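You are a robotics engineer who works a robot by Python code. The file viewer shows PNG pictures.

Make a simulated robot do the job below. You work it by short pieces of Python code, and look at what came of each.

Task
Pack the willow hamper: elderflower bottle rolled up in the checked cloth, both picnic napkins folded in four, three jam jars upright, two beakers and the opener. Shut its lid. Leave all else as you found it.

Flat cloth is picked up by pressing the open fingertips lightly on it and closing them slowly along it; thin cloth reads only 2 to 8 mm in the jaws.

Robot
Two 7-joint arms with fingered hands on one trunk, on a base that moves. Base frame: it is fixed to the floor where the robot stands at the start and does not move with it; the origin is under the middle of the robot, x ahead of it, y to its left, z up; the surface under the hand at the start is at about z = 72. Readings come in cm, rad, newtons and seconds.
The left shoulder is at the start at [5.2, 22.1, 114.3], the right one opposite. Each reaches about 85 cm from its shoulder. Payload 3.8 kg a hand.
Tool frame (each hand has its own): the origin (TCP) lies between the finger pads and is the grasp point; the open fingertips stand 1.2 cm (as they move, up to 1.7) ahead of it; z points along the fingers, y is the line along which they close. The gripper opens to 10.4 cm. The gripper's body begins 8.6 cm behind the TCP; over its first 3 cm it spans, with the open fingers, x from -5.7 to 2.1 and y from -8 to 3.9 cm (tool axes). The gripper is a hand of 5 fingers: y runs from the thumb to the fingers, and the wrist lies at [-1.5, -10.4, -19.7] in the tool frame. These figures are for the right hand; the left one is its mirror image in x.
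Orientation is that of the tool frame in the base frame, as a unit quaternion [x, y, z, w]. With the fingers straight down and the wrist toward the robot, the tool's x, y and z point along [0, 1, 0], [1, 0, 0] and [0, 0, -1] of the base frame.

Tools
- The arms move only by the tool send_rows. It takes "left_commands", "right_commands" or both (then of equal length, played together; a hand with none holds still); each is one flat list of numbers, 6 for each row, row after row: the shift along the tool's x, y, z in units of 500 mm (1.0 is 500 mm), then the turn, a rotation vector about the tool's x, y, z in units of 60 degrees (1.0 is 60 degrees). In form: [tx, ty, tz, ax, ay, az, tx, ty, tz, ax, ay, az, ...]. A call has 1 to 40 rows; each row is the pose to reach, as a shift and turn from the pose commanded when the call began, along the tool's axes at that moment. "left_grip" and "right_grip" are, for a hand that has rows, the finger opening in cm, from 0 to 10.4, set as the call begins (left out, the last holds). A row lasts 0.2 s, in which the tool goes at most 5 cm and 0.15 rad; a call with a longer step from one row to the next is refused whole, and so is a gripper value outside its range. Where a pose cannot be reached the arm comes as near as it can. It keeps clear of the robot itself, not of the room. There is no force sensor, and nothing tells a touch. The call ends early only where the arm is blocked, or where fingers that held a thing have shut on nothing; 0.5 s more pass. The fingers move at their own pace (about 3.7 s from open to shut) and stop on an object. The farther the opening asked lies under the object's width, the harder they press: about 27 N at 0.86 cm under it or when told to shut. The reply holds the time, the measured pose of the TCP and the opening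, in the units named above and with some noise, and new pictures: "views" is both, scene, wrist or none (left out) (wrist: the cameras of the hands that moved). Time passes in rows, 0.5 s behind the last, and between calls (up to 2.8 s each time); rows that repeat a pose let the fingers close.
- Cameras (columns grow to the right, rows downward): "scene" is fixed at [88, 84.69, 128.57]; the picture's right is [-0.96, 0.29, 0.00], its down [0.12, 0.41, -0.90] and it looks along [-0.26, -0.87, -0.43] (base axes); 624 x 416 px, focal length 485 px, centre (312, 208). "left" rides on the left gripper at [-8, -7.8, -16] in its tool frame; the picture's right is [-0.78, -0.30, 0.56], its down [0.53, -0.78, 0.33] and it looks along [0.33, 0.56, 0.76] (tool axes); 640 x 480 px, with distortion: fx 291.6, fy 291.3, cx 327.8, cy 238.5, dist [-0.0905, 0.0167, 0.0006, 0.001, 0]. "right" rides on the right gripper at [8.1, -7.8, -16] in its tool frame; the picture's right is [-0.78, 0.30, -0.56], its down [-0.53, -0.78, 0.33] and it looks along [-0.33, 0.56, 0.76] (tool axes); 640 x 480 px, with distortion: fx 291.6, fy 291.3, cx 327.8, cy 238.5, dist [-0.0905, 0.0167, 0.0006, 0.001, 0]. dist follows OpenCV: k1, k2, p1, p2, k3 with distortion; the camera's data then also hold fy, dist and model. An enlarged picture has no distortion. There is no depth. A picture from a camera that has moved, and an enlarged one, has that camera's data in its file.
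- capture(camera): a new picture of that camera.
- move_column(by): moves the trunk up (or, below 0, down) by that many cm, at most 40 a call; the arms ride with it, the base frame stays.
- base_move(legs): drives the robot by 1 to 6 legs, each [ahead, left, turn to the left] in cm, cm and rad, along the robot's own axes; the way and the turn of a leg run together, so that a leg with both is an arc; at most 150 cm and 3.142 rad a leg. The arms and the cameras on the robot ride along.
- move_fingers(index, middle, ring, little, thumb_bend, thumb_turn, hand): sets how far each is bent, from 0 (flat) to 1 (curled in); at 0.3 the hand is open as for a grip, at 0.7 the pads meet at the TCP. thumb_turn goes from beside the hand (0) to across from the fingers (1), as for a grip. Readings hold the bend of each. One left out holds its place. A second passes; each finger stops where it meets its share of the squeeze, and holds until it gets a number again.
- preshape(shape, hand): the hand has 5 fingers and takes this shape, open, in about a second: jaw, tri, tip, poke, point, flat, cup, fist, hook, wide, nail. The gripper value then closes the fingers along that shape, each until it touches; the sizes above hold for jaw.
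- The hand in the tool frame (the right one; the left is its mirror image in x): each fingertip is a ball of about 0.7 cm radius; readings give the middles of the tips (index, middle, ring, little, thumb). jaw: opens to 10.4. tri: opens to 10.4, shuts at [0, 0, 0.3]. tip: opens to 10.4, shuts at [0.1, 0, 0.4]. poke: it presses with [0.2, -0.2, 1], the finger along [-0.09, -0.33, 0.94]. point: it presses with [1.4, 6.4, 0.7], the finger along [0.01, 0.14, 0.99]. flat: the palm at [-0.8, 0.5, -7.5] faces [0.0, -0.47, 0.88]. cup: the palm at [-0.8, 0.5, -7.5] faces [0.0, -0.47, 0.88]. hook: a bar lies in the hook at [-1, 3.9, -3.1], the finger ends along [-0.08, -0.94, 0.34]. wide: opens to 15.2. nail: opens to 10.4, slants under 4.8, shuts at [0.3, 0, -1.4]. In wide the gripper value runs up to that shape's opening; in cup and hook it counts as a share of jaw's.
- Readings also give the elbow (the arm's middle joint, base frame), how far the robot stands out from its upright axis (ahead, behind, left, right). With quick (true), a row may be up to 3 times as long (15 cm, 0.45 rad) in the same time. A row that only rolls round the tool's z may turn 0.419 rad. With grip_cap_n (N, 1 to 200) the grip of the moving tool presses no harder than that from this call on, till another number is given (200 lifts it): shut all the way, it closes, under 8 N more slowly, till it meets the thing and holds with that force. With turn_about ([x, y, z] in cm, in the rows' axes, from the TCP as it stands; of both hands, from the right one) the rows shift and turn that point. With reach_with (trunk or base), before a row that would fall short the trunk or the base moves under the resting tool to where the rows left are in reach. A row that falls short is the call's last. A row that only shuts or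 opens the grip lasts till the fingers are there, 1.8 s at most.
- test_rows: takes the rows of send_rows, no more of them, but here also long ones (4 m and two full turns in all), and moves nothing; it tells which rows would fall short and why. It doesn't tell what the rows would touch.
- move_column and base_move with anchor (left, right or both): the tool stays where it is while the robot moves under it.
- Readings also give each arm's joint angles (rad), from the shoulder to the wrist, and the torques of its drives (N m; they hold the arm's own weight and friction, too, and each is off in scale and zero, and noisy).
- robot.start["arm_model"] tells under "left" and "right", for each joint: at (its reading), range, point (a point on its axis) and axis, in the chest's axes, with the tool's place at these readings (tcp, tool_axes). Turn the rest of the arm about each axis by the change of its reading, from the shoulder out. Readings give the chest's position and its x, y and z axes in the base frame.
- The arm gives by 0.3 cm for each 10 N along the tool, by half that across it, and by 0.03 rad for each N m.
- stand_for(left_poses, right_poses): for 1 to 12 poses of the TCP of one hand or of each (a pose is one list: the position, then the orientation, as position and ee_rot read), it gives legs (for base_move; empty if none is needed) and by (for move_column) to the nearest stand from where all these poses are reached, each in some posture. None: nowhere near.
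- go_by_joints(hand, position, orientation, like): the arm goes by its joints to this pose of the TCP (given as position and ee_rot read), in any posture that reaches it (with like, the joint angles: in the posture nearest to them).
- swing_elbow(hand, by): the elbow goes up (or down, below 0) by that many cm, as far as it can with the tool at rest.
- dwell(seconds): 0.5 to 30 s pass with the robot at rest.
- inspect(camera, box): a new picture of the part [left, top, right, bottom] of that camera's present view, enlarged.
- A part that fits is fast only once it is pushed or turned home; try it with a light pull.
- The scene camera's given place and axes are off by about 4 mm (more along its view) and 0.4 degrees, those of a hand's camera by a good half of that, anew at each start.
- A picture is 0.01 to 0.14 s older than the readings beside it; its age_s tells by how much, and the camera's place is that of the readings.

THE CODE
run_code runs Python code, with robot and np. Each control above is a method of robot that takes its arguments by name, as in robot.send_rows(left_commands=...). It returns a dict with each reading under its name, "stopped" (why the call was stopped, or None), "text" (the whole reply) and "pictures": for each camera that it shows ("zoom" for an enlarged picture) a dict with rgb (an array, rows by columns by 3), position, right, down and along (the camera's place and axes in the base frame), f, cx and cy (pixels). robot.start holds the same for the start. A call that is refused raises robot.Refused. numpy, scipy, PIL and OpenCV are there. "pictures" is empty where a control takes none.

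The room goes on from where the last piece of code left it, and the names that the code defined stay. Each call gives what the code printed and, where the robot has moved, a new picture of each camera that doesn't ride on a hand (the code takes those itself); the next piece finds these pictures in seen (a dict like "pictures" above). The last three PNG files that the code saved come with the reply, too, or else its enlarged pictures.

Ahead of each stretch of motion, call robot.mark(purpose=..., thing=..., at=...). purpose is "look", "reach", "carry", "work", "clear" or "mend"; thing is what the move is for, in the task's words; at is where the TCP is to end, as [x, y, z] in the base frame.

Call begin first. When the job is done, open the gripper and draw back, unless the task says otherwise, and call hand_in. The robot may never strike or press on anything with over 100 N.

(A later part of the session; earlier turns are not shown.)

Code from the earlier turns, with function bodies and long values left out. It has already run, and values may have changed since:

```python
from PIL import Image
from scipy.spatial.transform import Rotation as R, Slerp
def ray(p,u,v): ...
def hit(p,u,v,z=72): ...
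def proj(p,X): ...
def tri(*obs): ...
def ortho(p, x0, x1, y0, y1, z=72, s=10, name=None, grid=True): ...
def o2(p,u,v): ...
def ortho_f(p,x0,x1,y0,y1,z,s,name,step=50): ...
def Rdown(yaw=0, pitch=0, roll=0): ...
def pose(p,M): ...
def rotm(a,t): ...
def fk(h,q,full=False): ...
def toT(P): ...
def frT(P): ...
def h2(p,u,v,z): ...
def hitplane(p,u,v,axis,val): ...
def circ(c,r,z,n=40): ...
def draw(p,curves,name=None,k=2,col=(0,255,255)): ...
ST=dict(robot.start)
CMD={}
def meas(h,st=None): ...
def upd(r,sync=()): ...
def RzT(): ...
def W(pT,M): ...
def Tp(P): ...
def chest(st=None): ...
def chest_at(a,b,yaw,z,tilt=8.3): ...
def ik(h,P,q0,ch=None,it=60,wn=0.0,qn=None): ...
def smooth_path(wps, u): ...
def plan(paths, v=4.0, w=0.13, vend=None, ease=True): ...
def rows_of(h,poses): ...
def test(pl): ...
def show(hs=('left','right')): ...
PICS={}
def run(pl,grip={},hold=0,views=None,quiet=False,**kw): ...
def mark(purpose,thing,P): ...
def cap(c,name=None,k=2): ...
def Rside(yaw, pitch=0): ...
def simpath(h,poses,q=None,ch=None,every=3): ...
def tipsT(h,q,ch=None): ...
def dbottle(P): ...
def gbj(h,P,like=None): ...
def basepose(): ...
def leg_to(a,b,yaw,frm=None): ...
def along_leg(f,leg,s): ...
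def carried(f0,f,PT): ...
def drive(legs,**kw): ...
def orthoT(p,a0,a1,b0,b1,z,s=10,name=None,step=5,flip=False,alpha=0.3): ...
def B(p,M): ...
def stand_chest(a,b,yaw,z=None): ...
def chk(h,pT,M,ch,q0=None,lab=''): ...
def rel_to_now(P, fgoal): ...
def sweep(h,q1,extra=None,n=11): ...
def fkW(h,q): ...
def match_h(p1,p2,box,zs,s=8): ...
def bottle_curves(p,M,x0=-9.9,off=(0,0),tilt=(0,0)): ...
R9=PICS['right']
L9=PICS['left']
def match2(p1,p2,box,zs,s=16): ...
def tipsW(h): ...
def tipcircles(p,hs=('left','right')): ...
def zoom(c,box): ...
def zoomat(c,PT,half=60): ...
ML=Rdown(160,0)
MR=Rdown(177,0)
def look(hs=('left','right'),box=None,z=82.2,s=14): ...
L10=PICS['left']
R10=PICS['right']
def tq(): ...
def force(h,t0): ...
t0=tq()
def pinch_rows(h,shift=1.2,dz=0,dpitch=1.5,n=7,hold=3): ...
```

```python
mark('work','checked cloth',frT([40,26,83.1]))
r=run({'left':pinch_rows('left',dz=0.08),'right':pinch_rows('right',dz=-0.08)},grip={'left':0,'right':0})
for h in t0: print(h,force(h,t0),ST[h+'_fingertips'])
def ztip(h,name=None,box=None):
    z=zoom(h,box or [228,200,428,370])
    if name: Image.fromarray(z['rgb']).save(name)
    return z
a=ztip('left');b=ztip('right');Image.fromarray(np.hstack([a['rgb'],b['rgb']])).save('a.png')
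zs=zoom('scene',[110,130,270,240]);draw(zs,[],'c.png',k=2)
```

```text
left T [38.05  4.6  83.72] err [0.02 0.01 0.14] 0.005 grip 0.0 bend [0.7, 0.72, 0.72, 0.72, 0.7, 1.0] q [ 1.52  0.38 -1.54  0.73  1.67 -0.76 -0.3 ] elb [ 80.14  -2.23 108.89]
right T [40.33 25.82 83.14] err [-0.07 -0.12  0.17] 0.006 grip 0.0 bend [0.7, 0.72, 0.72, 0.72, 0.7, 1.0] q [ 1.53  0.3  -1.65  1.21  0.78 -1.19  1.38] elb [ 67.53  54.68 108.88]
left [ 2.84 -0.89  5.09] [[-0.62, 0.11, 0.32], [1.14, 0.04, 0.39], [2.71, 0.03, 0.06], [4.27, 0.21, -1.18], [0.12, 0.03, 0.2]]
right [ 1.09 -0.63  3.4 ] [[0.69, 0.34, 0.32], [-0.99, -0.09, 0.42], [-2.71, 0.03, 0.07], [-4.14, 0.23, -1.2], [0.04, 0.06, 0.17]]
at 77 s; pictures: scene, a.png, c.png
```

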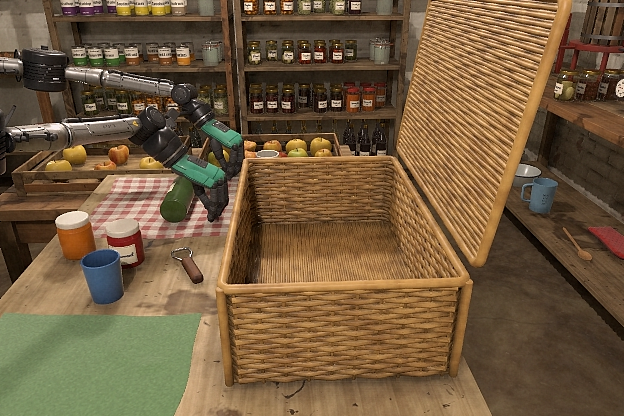

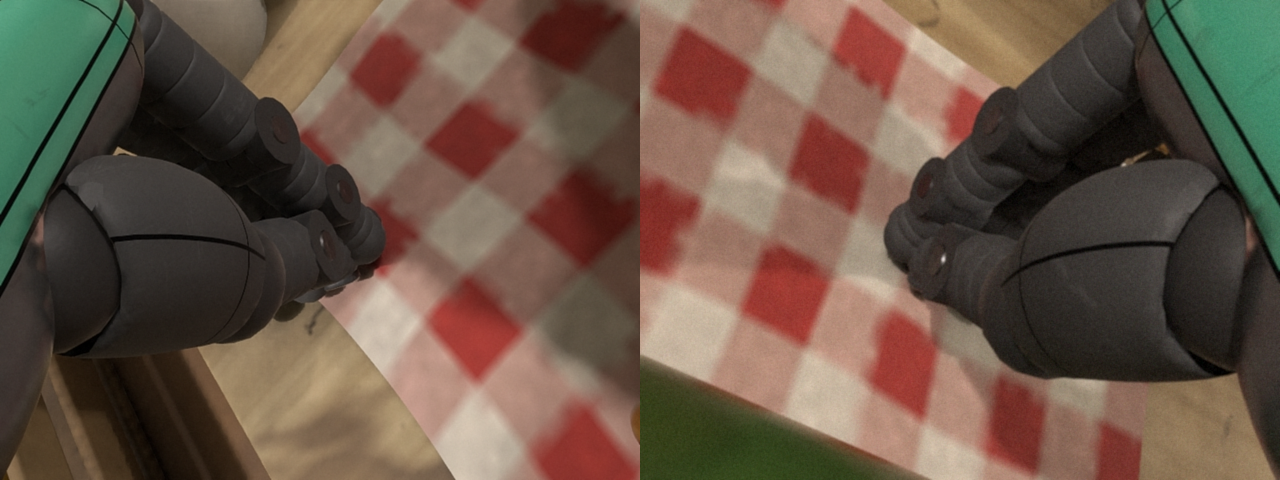

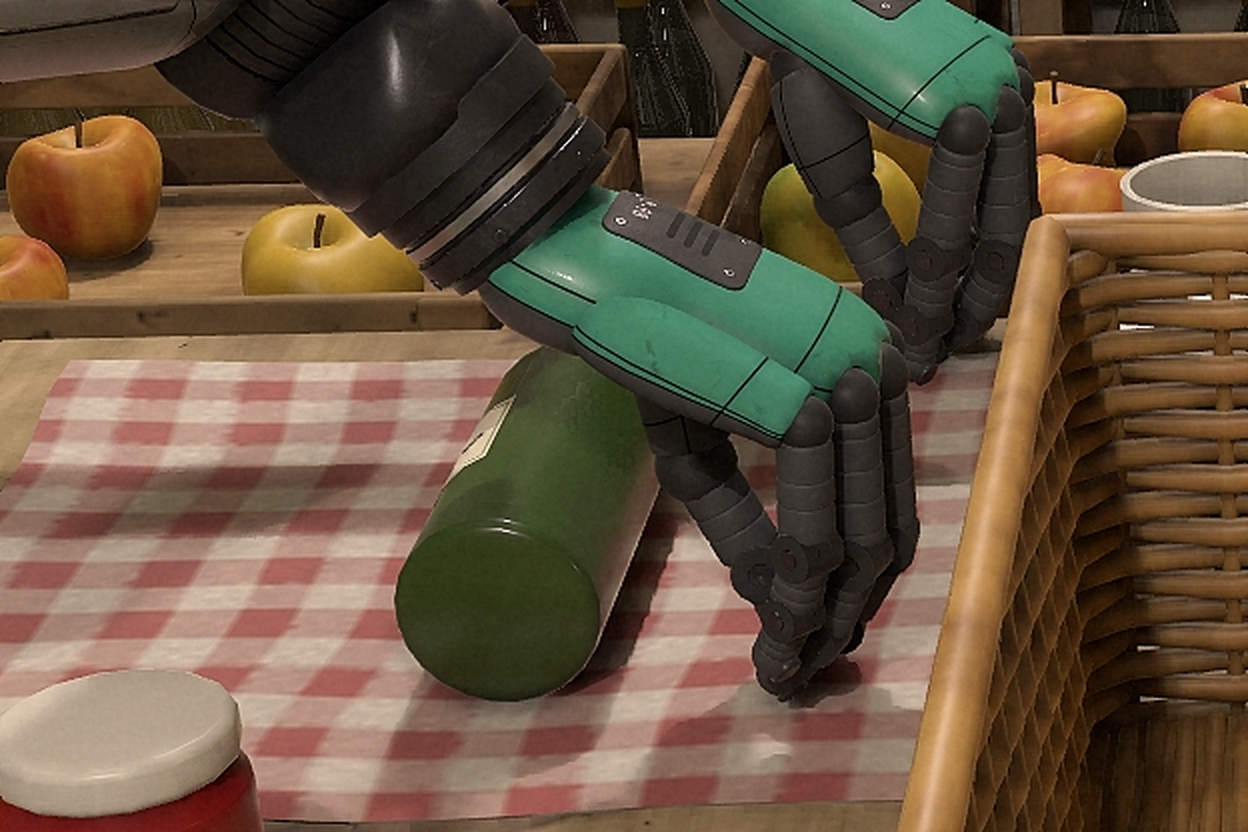

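```python
ML=Rdown(160,-0.5);MR=Rdown(177,-0.5)
mark('mend','checked cloth',frT([39.8,26,83]))
pl=plan({'left':[W([38.2,5.3,84.9],ML)],'right':[W([39.8,25.8,84.3],MR)]},v=1.0)
r=run(pl,grip={'left':6.5,'right':6.5},hold=9,quiet=True);show()
t0=tq();tip0={h:np.array(ST[h+'_fingertips']) for h in t0};print(tip0)
look()
```

```text
left T [38.18  5.32 84.88] err [-0.02  0.02 -0.02] 0.005 grip 6.57 bend [0.45, 0.45, 0.45, 0.45, 0.45, 1.0] q [ 1.55  0.37 -1.55  0.73  1.65 -0.81 -0.26] elb [ 79.76  -1.91 109.7 ]
right T [39.64 25.69 84.29] err [-0.16 -0.11 -0.01] 0.006 grip 6.53 bend [0.45, 0.45, 0.45, 0.45, 0.44, 0.99] q [ 1.55  0.29 -1.62  1.16  0.83 -1.2   1.32] elb [ 67.44  54.16 109.39]
{'left': array([[-0.62,  3.91,  0.35],
       [ 1.13,  3.86,  0.37],
       [ 2.79,  3.99,  0.1 ],
       [ 4.33,  4.24, -1.16],
       [ 0.05, -4.11,  0.31]]), 'right': array([[ 0.58,  3.89,  0.35],
       [-1.08,  3.96,  0.36],
       [-2.84,  3.99, -0.01],
       [-4.31,  4.16, -1.24],
       [-0.03, -4.  ,  0.33]])}
at 80 s; pictures: scene, a.png, b.png
```

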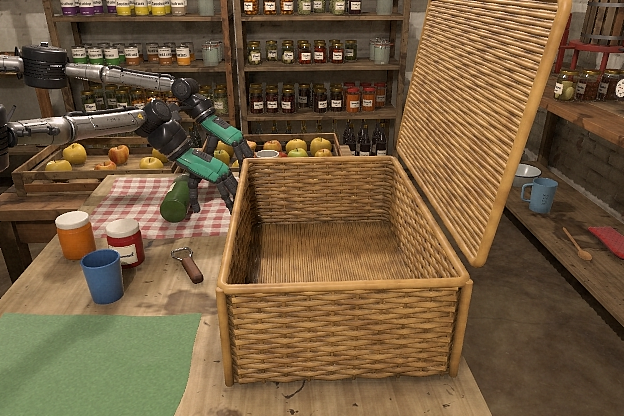

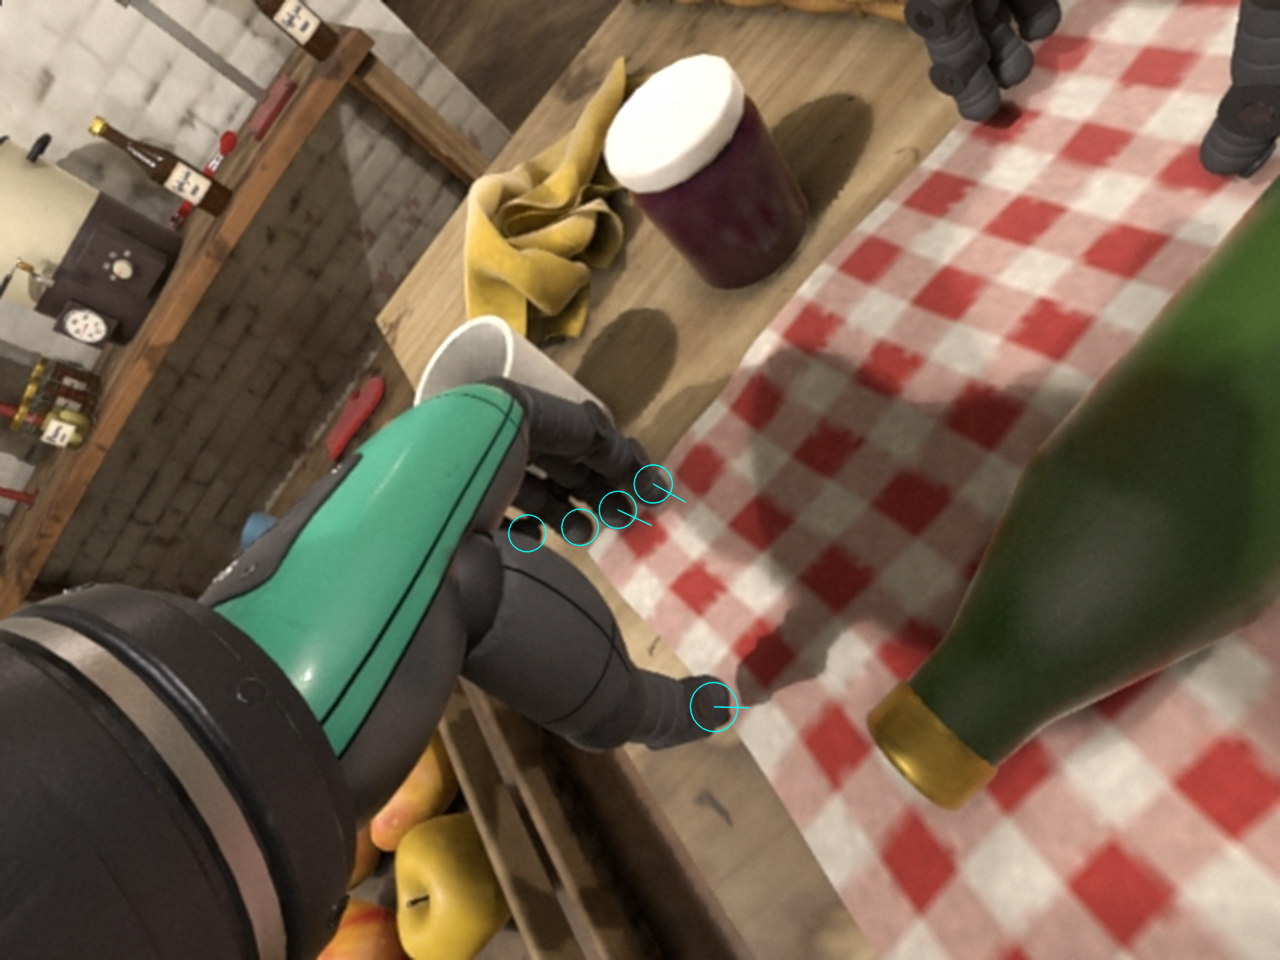

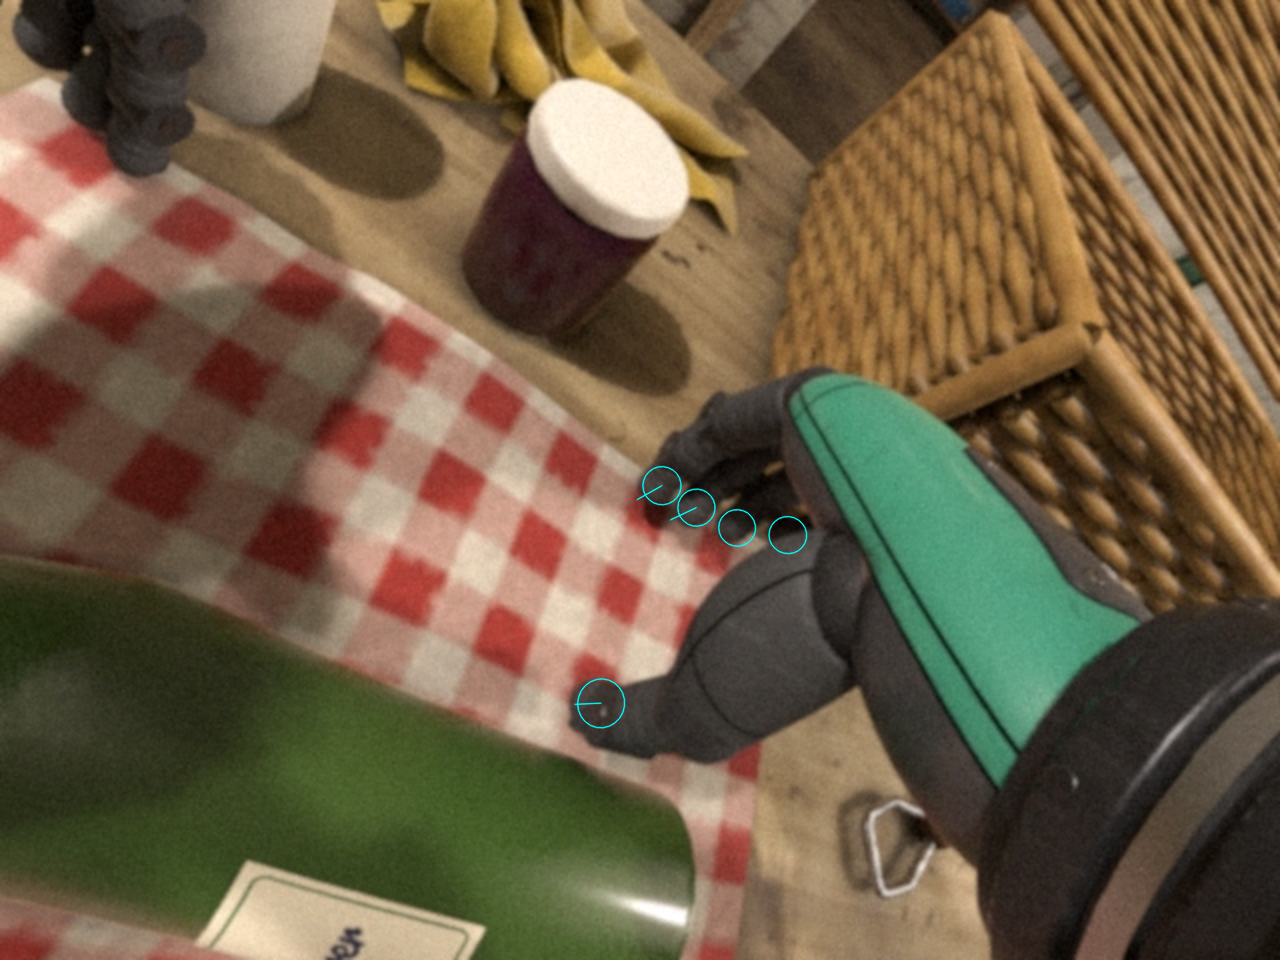

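```python
def avgtq(n=6):
    acc={h:[] for h in('left','right')};tp={h:[] for h in acc}
    for i in range(n):
        r=robot.capture(camera='scene')
        for h in acc:
            if h+'_joint torques' in r: acc[h].append(r[h+'_joint torques']);tp[h].append(r[h+'_fingertips'])
    return acc,tp
acc,tp=avgtq(3);print(acc)
ML=Rdown(162,-0.5)
pl=plan({'left':[W([38.3,6.3,84.2],ML),W([38.3,6.4,83.35],ML)],'right':[W([39.8,26.0,83.6],MR),W([39.8,26.0,82.8],MR)]},v=0.8);test(pl)
r=run(pl)
def wrench(h,t0):
    q=np.array(ST[h+'_joint angles']);cp,C=chest();p,T,Pj,A=fk(h,q,True)
    J=np.hstack([np.cross(A,p-Pj)/100,A]);d=np.array(ST[h+'_joint torques'])-t0[h]
    w=np.linalg.lstsq(J,-d,rcond=None)[0];return T.T@w[:3],T.T@w[3:],d
for h in t0: print(h,force(h,t0),wrench(h,t0),'\n',np.array(ST[h+'_fingertips'])-tip0[h])
```

```text
{'left': [], 'right': []}
4 rows: every row is in reach
left T [38.29  6.39 83.73] err [-0.01 -0.01  0.38] 0.007 grip 6.5 bend [0.45, 0.46, 0.45, 0.45, 0.44, 1.0] q [ 1.53  0.36 -1.58  0.77  1.6  -0.76 -0.16] elb [ 79.84  -1.78 109.2 ]
right T [39.67 25.93 83.13] err [-0.13 -0.07  0.33] 0.006 grip 6.57 bend [0.45, 0.45, 0.45, 0.45, 0.44, 0.99] q [ 1.52  0.28 -1.62  1.15  0.81 -1.18  1.32] elb [ 67.54  54.17 108.81]
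left [-2.02 -1.05  4.77] (array([ 3.99,  7.3 , -4.32]), array([ 1.42, -0.46,  0.33]), array([-4.11, -0.24, -1.26,  0.88, -0.12, -0.63,  0.01])) 
 [[ 0.    0.    0.  ]
 [-0.1   0.07 -0.07]
 [ 0.    0.    0.  ]
 [ 0.    0.    0.  ]
 [ 0.    0.    0.  ]]
right [-0.05  0.61  5.57] (array([-1.86, -1.09, -5.57]), array([-0.32,  0.41, -0.16]), array([-3.34, -0.38, -1.79, -0.12,  0.58, -0.24, -0.08])) 
 [[0. 0. 0.]
 [0. 0. 0.]
 [0. 0. 0.]
 [0. 0. 0.]
 [0. 0. 0.]]
at 81 s; pictures: scene
```

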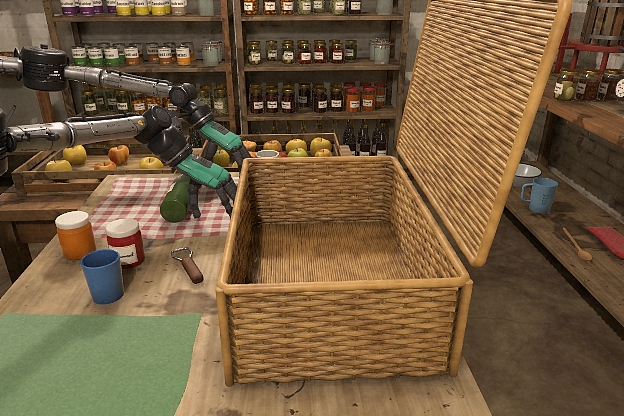

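```python
mark('work','checked cloth',frT([39.8,26,82.8]))
r=run({h:[CMD[h]]*6 for h in CMD},grip={'left':3.0,'right':3.0})
for h in t0: print(h,force(h,t0),ST[h+'_fingertips'])
def views3(box=[110,130,270,240]):
    a=ztip('left');b=ztip('right');Image.fromarray(np.hstack([a['rgb'],b['rgb']])).save('a.png')
    zs=zoom('scene',box);draw(zs,[],'c.png',k=2)
views3()
```

```text
STOPPED stopped in row 3 (right hand): the held thing left the tool; the commanded pose is now the measured one
left T [38.21  6.49 83.84] err [0. 0. 0.] 0.000 grip 3.04 bend [0.55, 0.56, 0.59, 0.58, 0.59, 1.0] q [ 1.54  0.37 -1.57  0.78  1.6  -0.76 -0.16] elb [ 79.87  -1.89 109.21]
right T [39.69 25.93 83.22] err [0. 0. 0.] 0.000 grip 3.43 bend [0.54, 0.55, 0.59, 0.59, 0.57, 1.0] q [ 1.53  0.29 -1.62  1.16  0.82 -1.19  1.32] elb [ 67.54  54.17 108.81]
left [ 0.68 -0.15  3.42] [[-0.58, 2.61, 0.51], [1.01, 2.52, 0.43], [2.71, 2.16, -0.07], [4.34, 2.53, -1.18], [0.02, -2.31, 0.34]]
right [1.23 0.41 3.83] [[0.63, 2.76, 0.44], [-1.14, 2.68, 0.55], [-2.79, 2.24, 0.01], [-4.21, 2.37, -1.19], [0.03, -2.72, 0.34]]
at 84 s; pictures: scene, a.png, c.png
```

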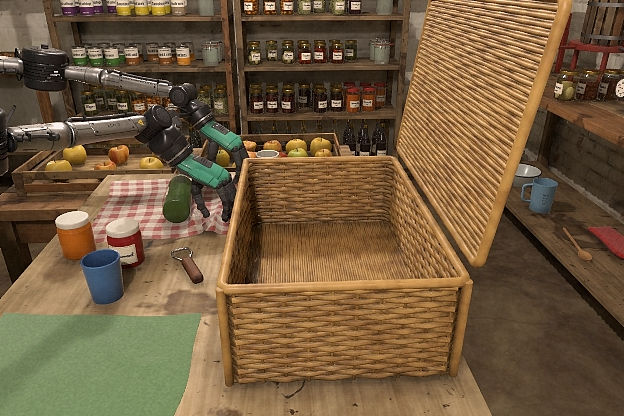

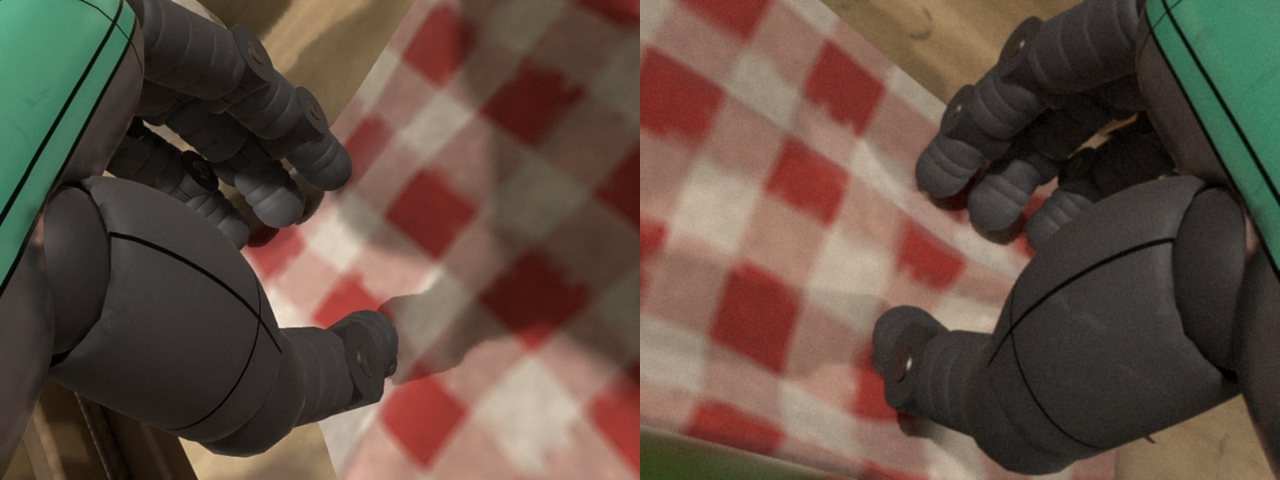

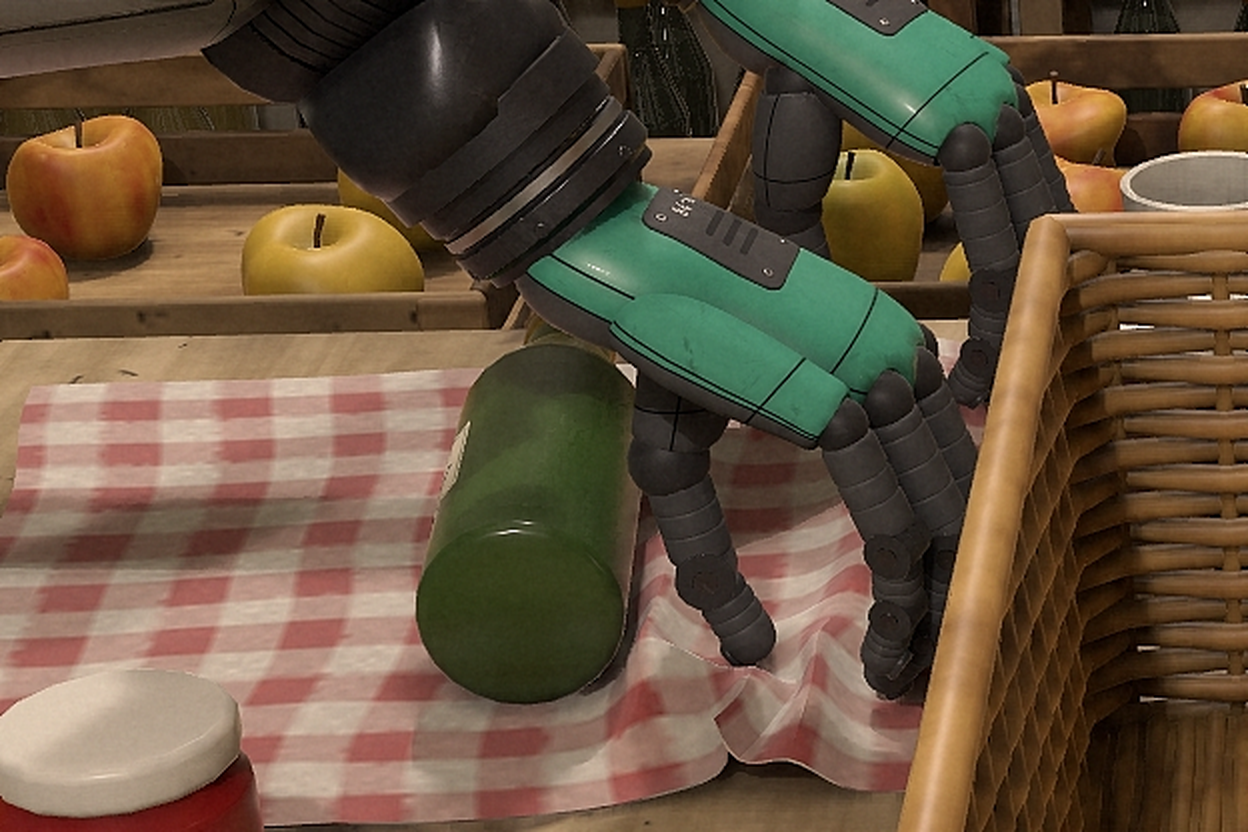

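```python
look()
zs=zoom('scene',[60,160,260,260])
a=orthoT(PICS['left'],25,72,-5,40,82.5,s=12,flip=True);b=orthoT(PICS['right'],25,72,-5,40,82.1,s=12,flip=True);c=orthoT(zs,25,72,-5,40,82.1,s=12,flip=True)
Image.fromarray(np.hstack([a,b,c])).save('c.png')
```

```text
at 84 s; pictures: a.png, b.png, c.png
```

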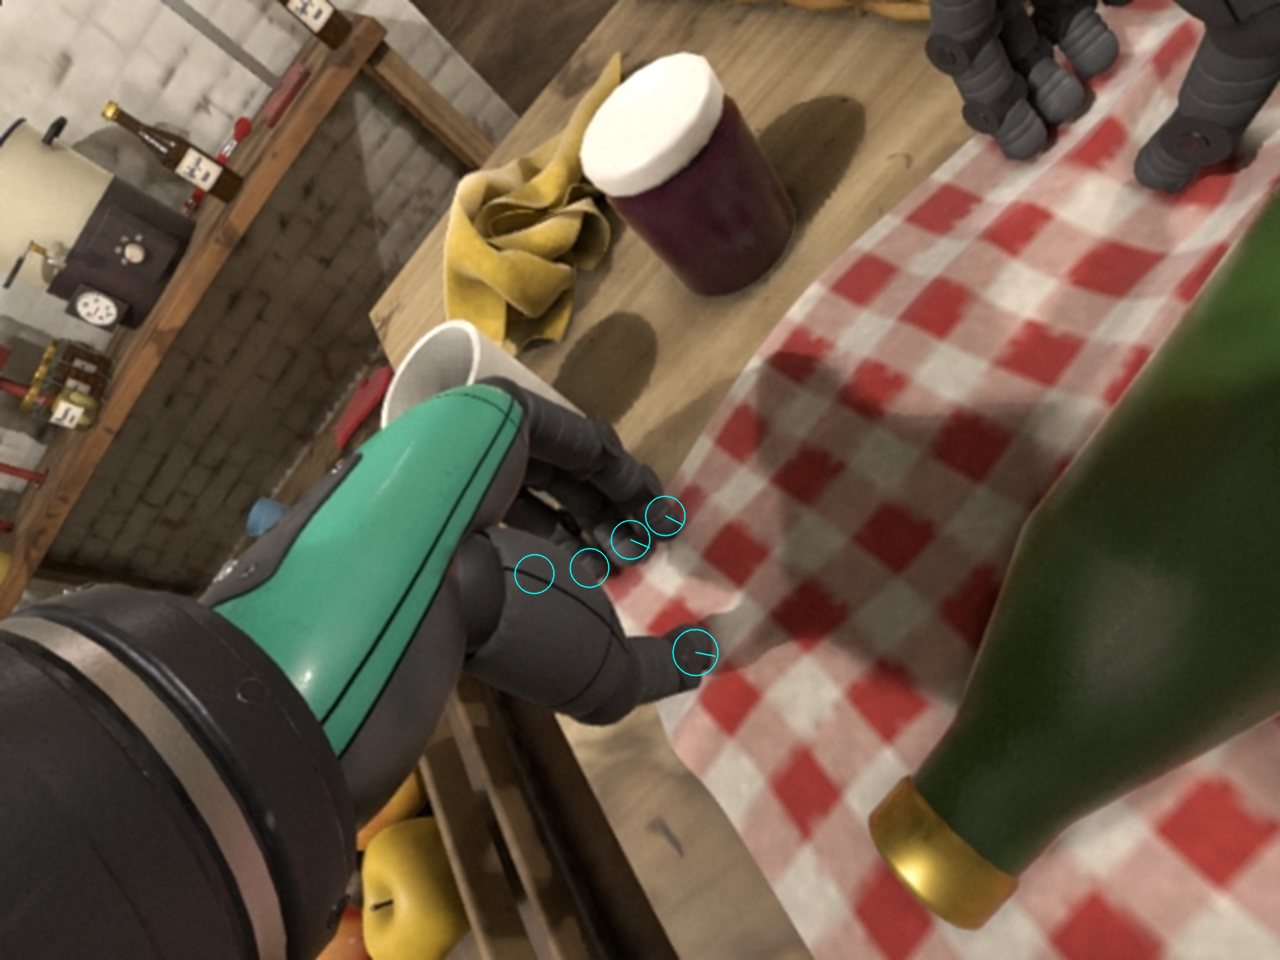

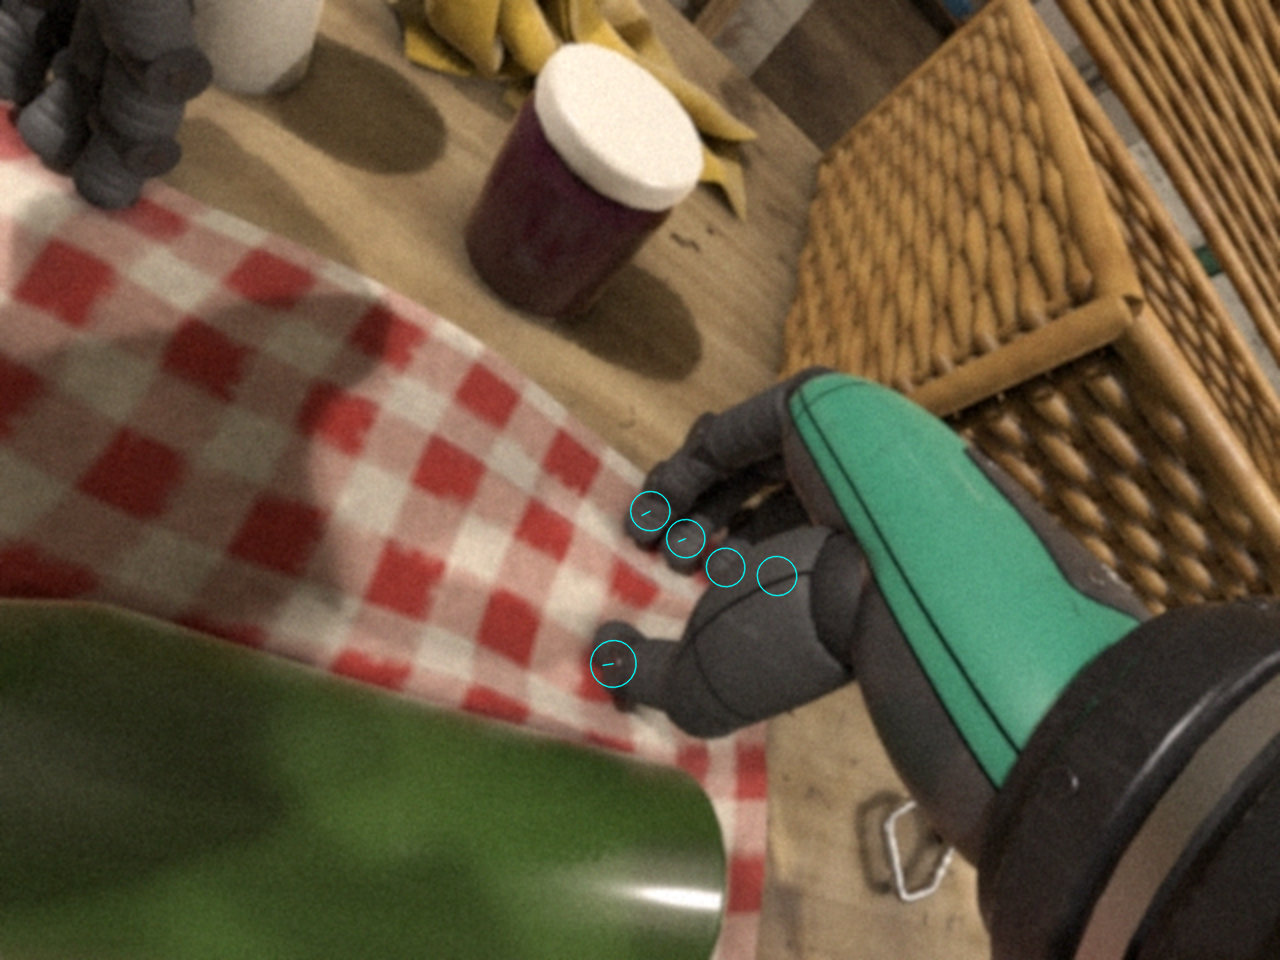

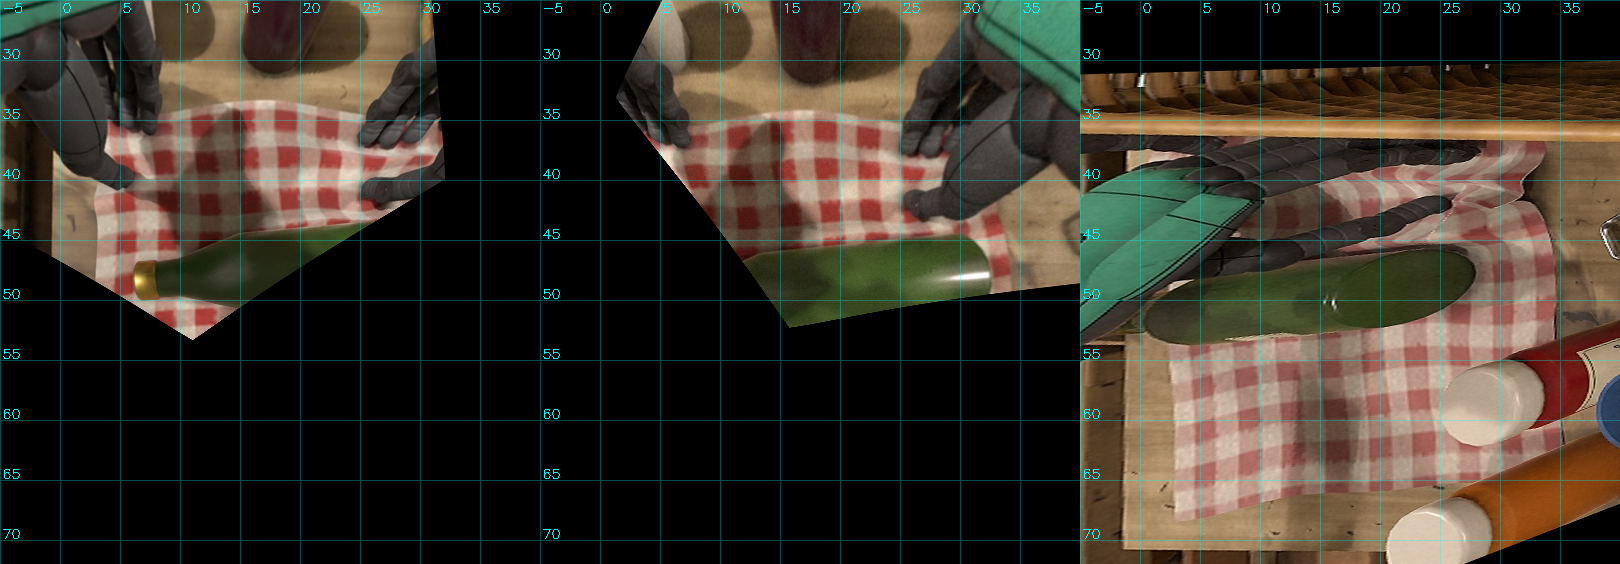

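```python
PL=W([38.3,6.4,83.45],Rdown(162,0.5));PR=W([39.8,26.0,82.9],Rdown(177,0))
r=run({'left':[PL]*8,'right':[PR]*8},grip={'left':0,'right':0})
for h in t0: print(h,force(h,t0),ST[h+'_fingertips'])
views3()
```

```text
left T [38.31  6.48 83.73] err [0.01 0.08 0.28] 0.004 grip 0.0 bend [0.7, 0.71, 0.72, 0.72, 0.7, 1.0] q [ 1.53  0.37 -1.57  0.78  1.59 -0.75 -0.16] elb [ 80.    -1.96 109.19]
right T [39.89 25.86 83.16] err [ 0.09 -0.14  0.26] 0.005 grip 0.0 bend [0.7, 0.71, 0.72, 0.72, 0.7, 1.0] q [ 1.52  0.29 -1.62  1.16  0.81 -1.18  1.33] elb [ 67.52  54.26 108.68]
left [0.61 0.74 7.85] [[-0.57, 0.09, 0.33], [1.19, 0.17, 0.46], [2.77, -0.13, 0.1], [4.39, 0.24, -1.29], [0.08, -0.44, 0.3]]
right [-0.64 -1.41  6.7 ] [[0.36, 0.44, 0.39], [-0.99, 0.24, 0.43], [-2.77, -0.07, 0.11], [-4.2, 0.27, -1.22], [-0.12, -0.9, 0.28]]
at 87 s; pictures: scene, a.png, c.png
```

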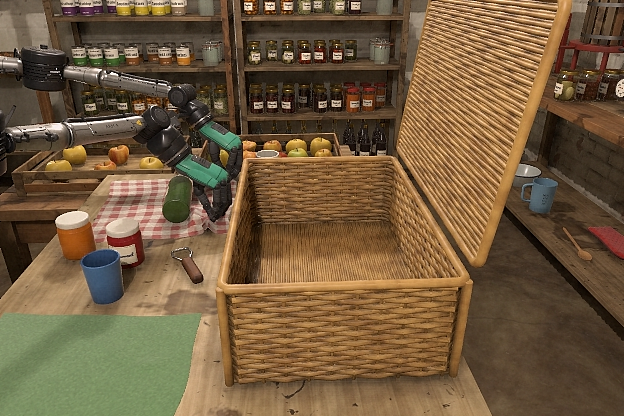

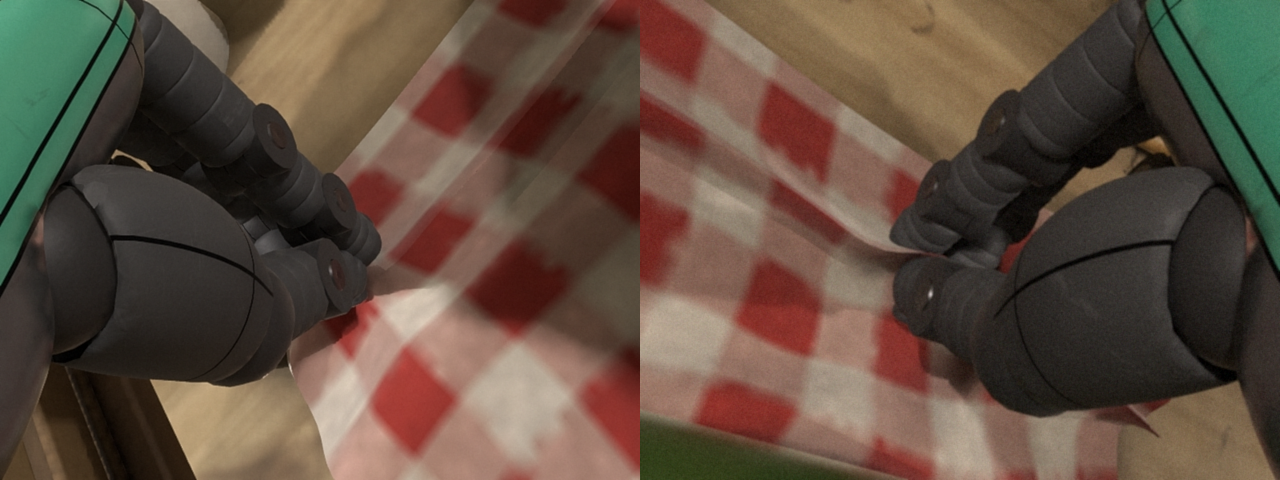

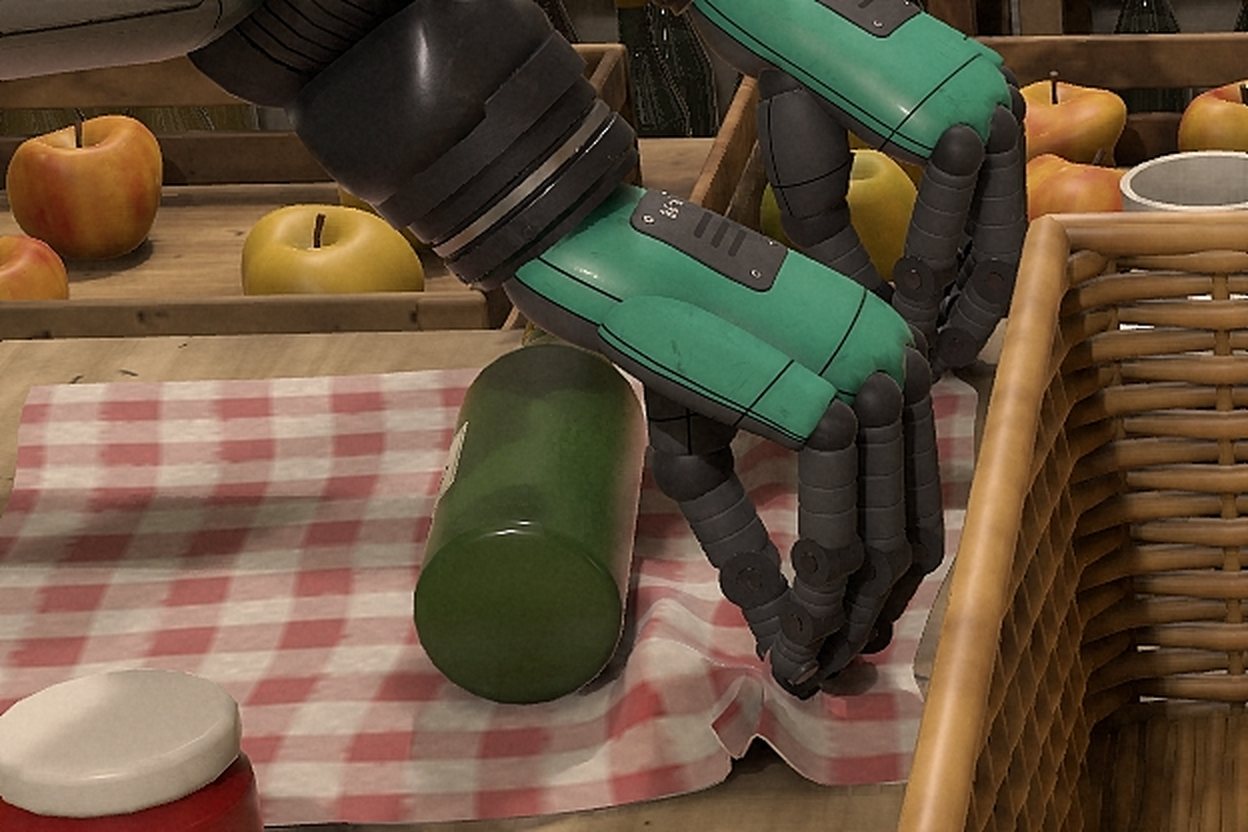

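```python
mark('work','checked cloth',frT([41,26,87.5]))
r=run(plan({'left':[W([39.6,6.6,88],Rdown(162,0.5))],'right':[W([40.6,25.8,87.4],Rdown(177,0))]},v=1.0))
for h in t0: print(h,force(h,t0),ST[h+'_fingertips'])
views3()
```

```text
left T [39.56  6.59 87.8 ] err [-0.04 -0.01 -0.2 ] 0.010 grip 0.0 bend [0.7, 0.71, 0.72, 0.72, 0.7, 1.0] q [ 1.6   0.47 -1.58  0.97  1.54 -0.82 -0.04] elb [ 81.19  -4.55 111.2 ]
right T [40.57 25.77 87.14] err [-0.03 -0.03 -0.26] 0.003 grip 0.0 bend [0.7, 0.71, 0.72, 0.72, 0.7, 1.0] q [ 1.57  0.33 -1.58  1.25  0.83 -1.27  1.32] elb [ 67.29  55.26 110.31]
left [ 1.45 -1.1   0.78] [[-0.77, 0.15, 0.4], [0.87, 0.16, 0.49], [2.77, -0.13, 0.1], [4.39, 0.24, -1.29], [0.0, -0.28, 0.22]]
right [-0.84 -0.78 -0.29] [[0.6, 0.29, 0.37], [-0.74, 0.29, 0.36], [-2.77, -0.07, 0.11], [-4.2, 0.27, -1.22], [0.0, -0.86, 0.43]]
at 90 s; pictures: scene, a.png, c.png
```

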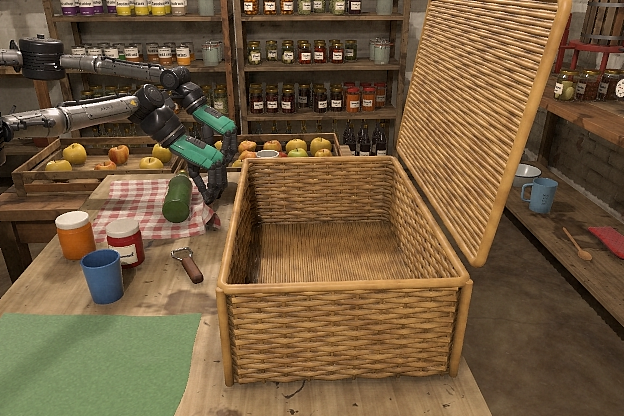

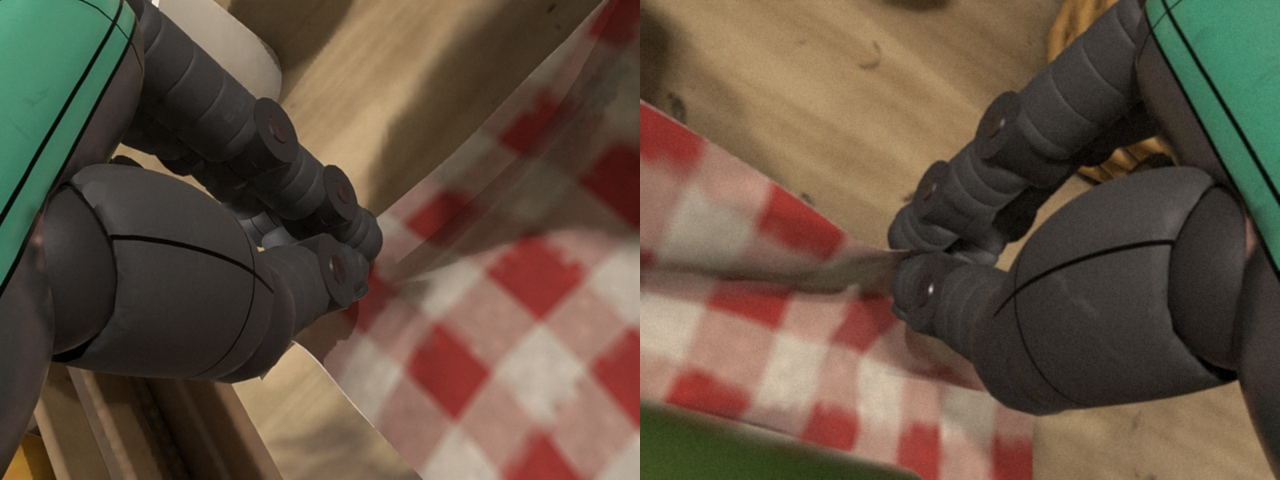

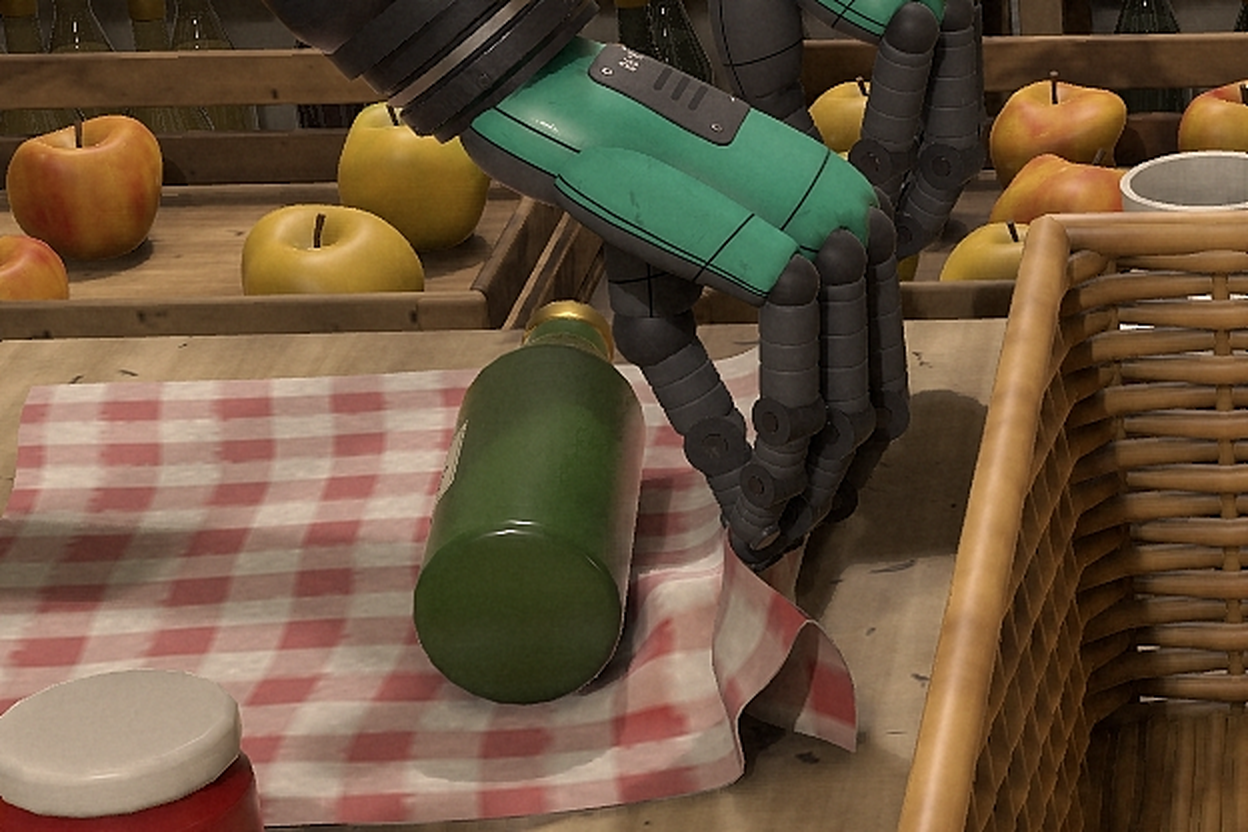

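```python
ML=Rdown(162,0.5);MR=Rdown(177,0)
pl=plan({'left':[W([43.3,6.8,91],ML),W([48,6.9,90.8],ML),W([51.5,7,90.1],ML),W([54,7,89.2],ML)],
         'right':[W([43.8,25.8,90.2],MR),W([48.8,25.8,90.1],MR),W([52.4,25.9,89.4],MR),W([55,26,88.6],MR)]},v=1.4);test(pl)
mark('work','checked cloth',frT([55,26,88.6]))
r=run(pl)
for h in t0: print(h,ST[h+'_fingertips'])
views3([80,130,260,250])
```

```text
14 rows: every row is in reach
left T [54.    6.94 89.05] err [-0.   -0.06 -0.15] 0.009 grip 0.0 bend [0.7, 0.71, 0.72, 0.72, 0.7, 1.0] q [ 1.68  0.96 -1.69  1.79  1.27 -0.83  0.42] elb [ 91.6  -14.32 113.4 ]
right T [54.97 26.03 88.37] err [-0.03  0.03 -0.23] 0.003 grip 0.0 bend [0.7, 0.71, 0.72, 0.72, 0.7, 1.0] q [ 1.58  0.48 -1.61  1.86  0.79 -1.56  1.67] elb [ 67.73  59.74 110.69]
left [[-0.77, 0.15, 0.4], [0.87, 0.16, 0.49], [2.77, -0.13, 0.1], [4.39, 0.24, -1.29], [0.0, -0.28, 0.22]]
right [[0.6, 0.29, 0.37], [-0.74, 0.29, 0.36], [-2.77, -0.07, 0.11], [-4.2, 0.27, -1.22], [0.0, -0.86, 0.43]]
at 93 s; pictures: scene, a.png, c.png
```

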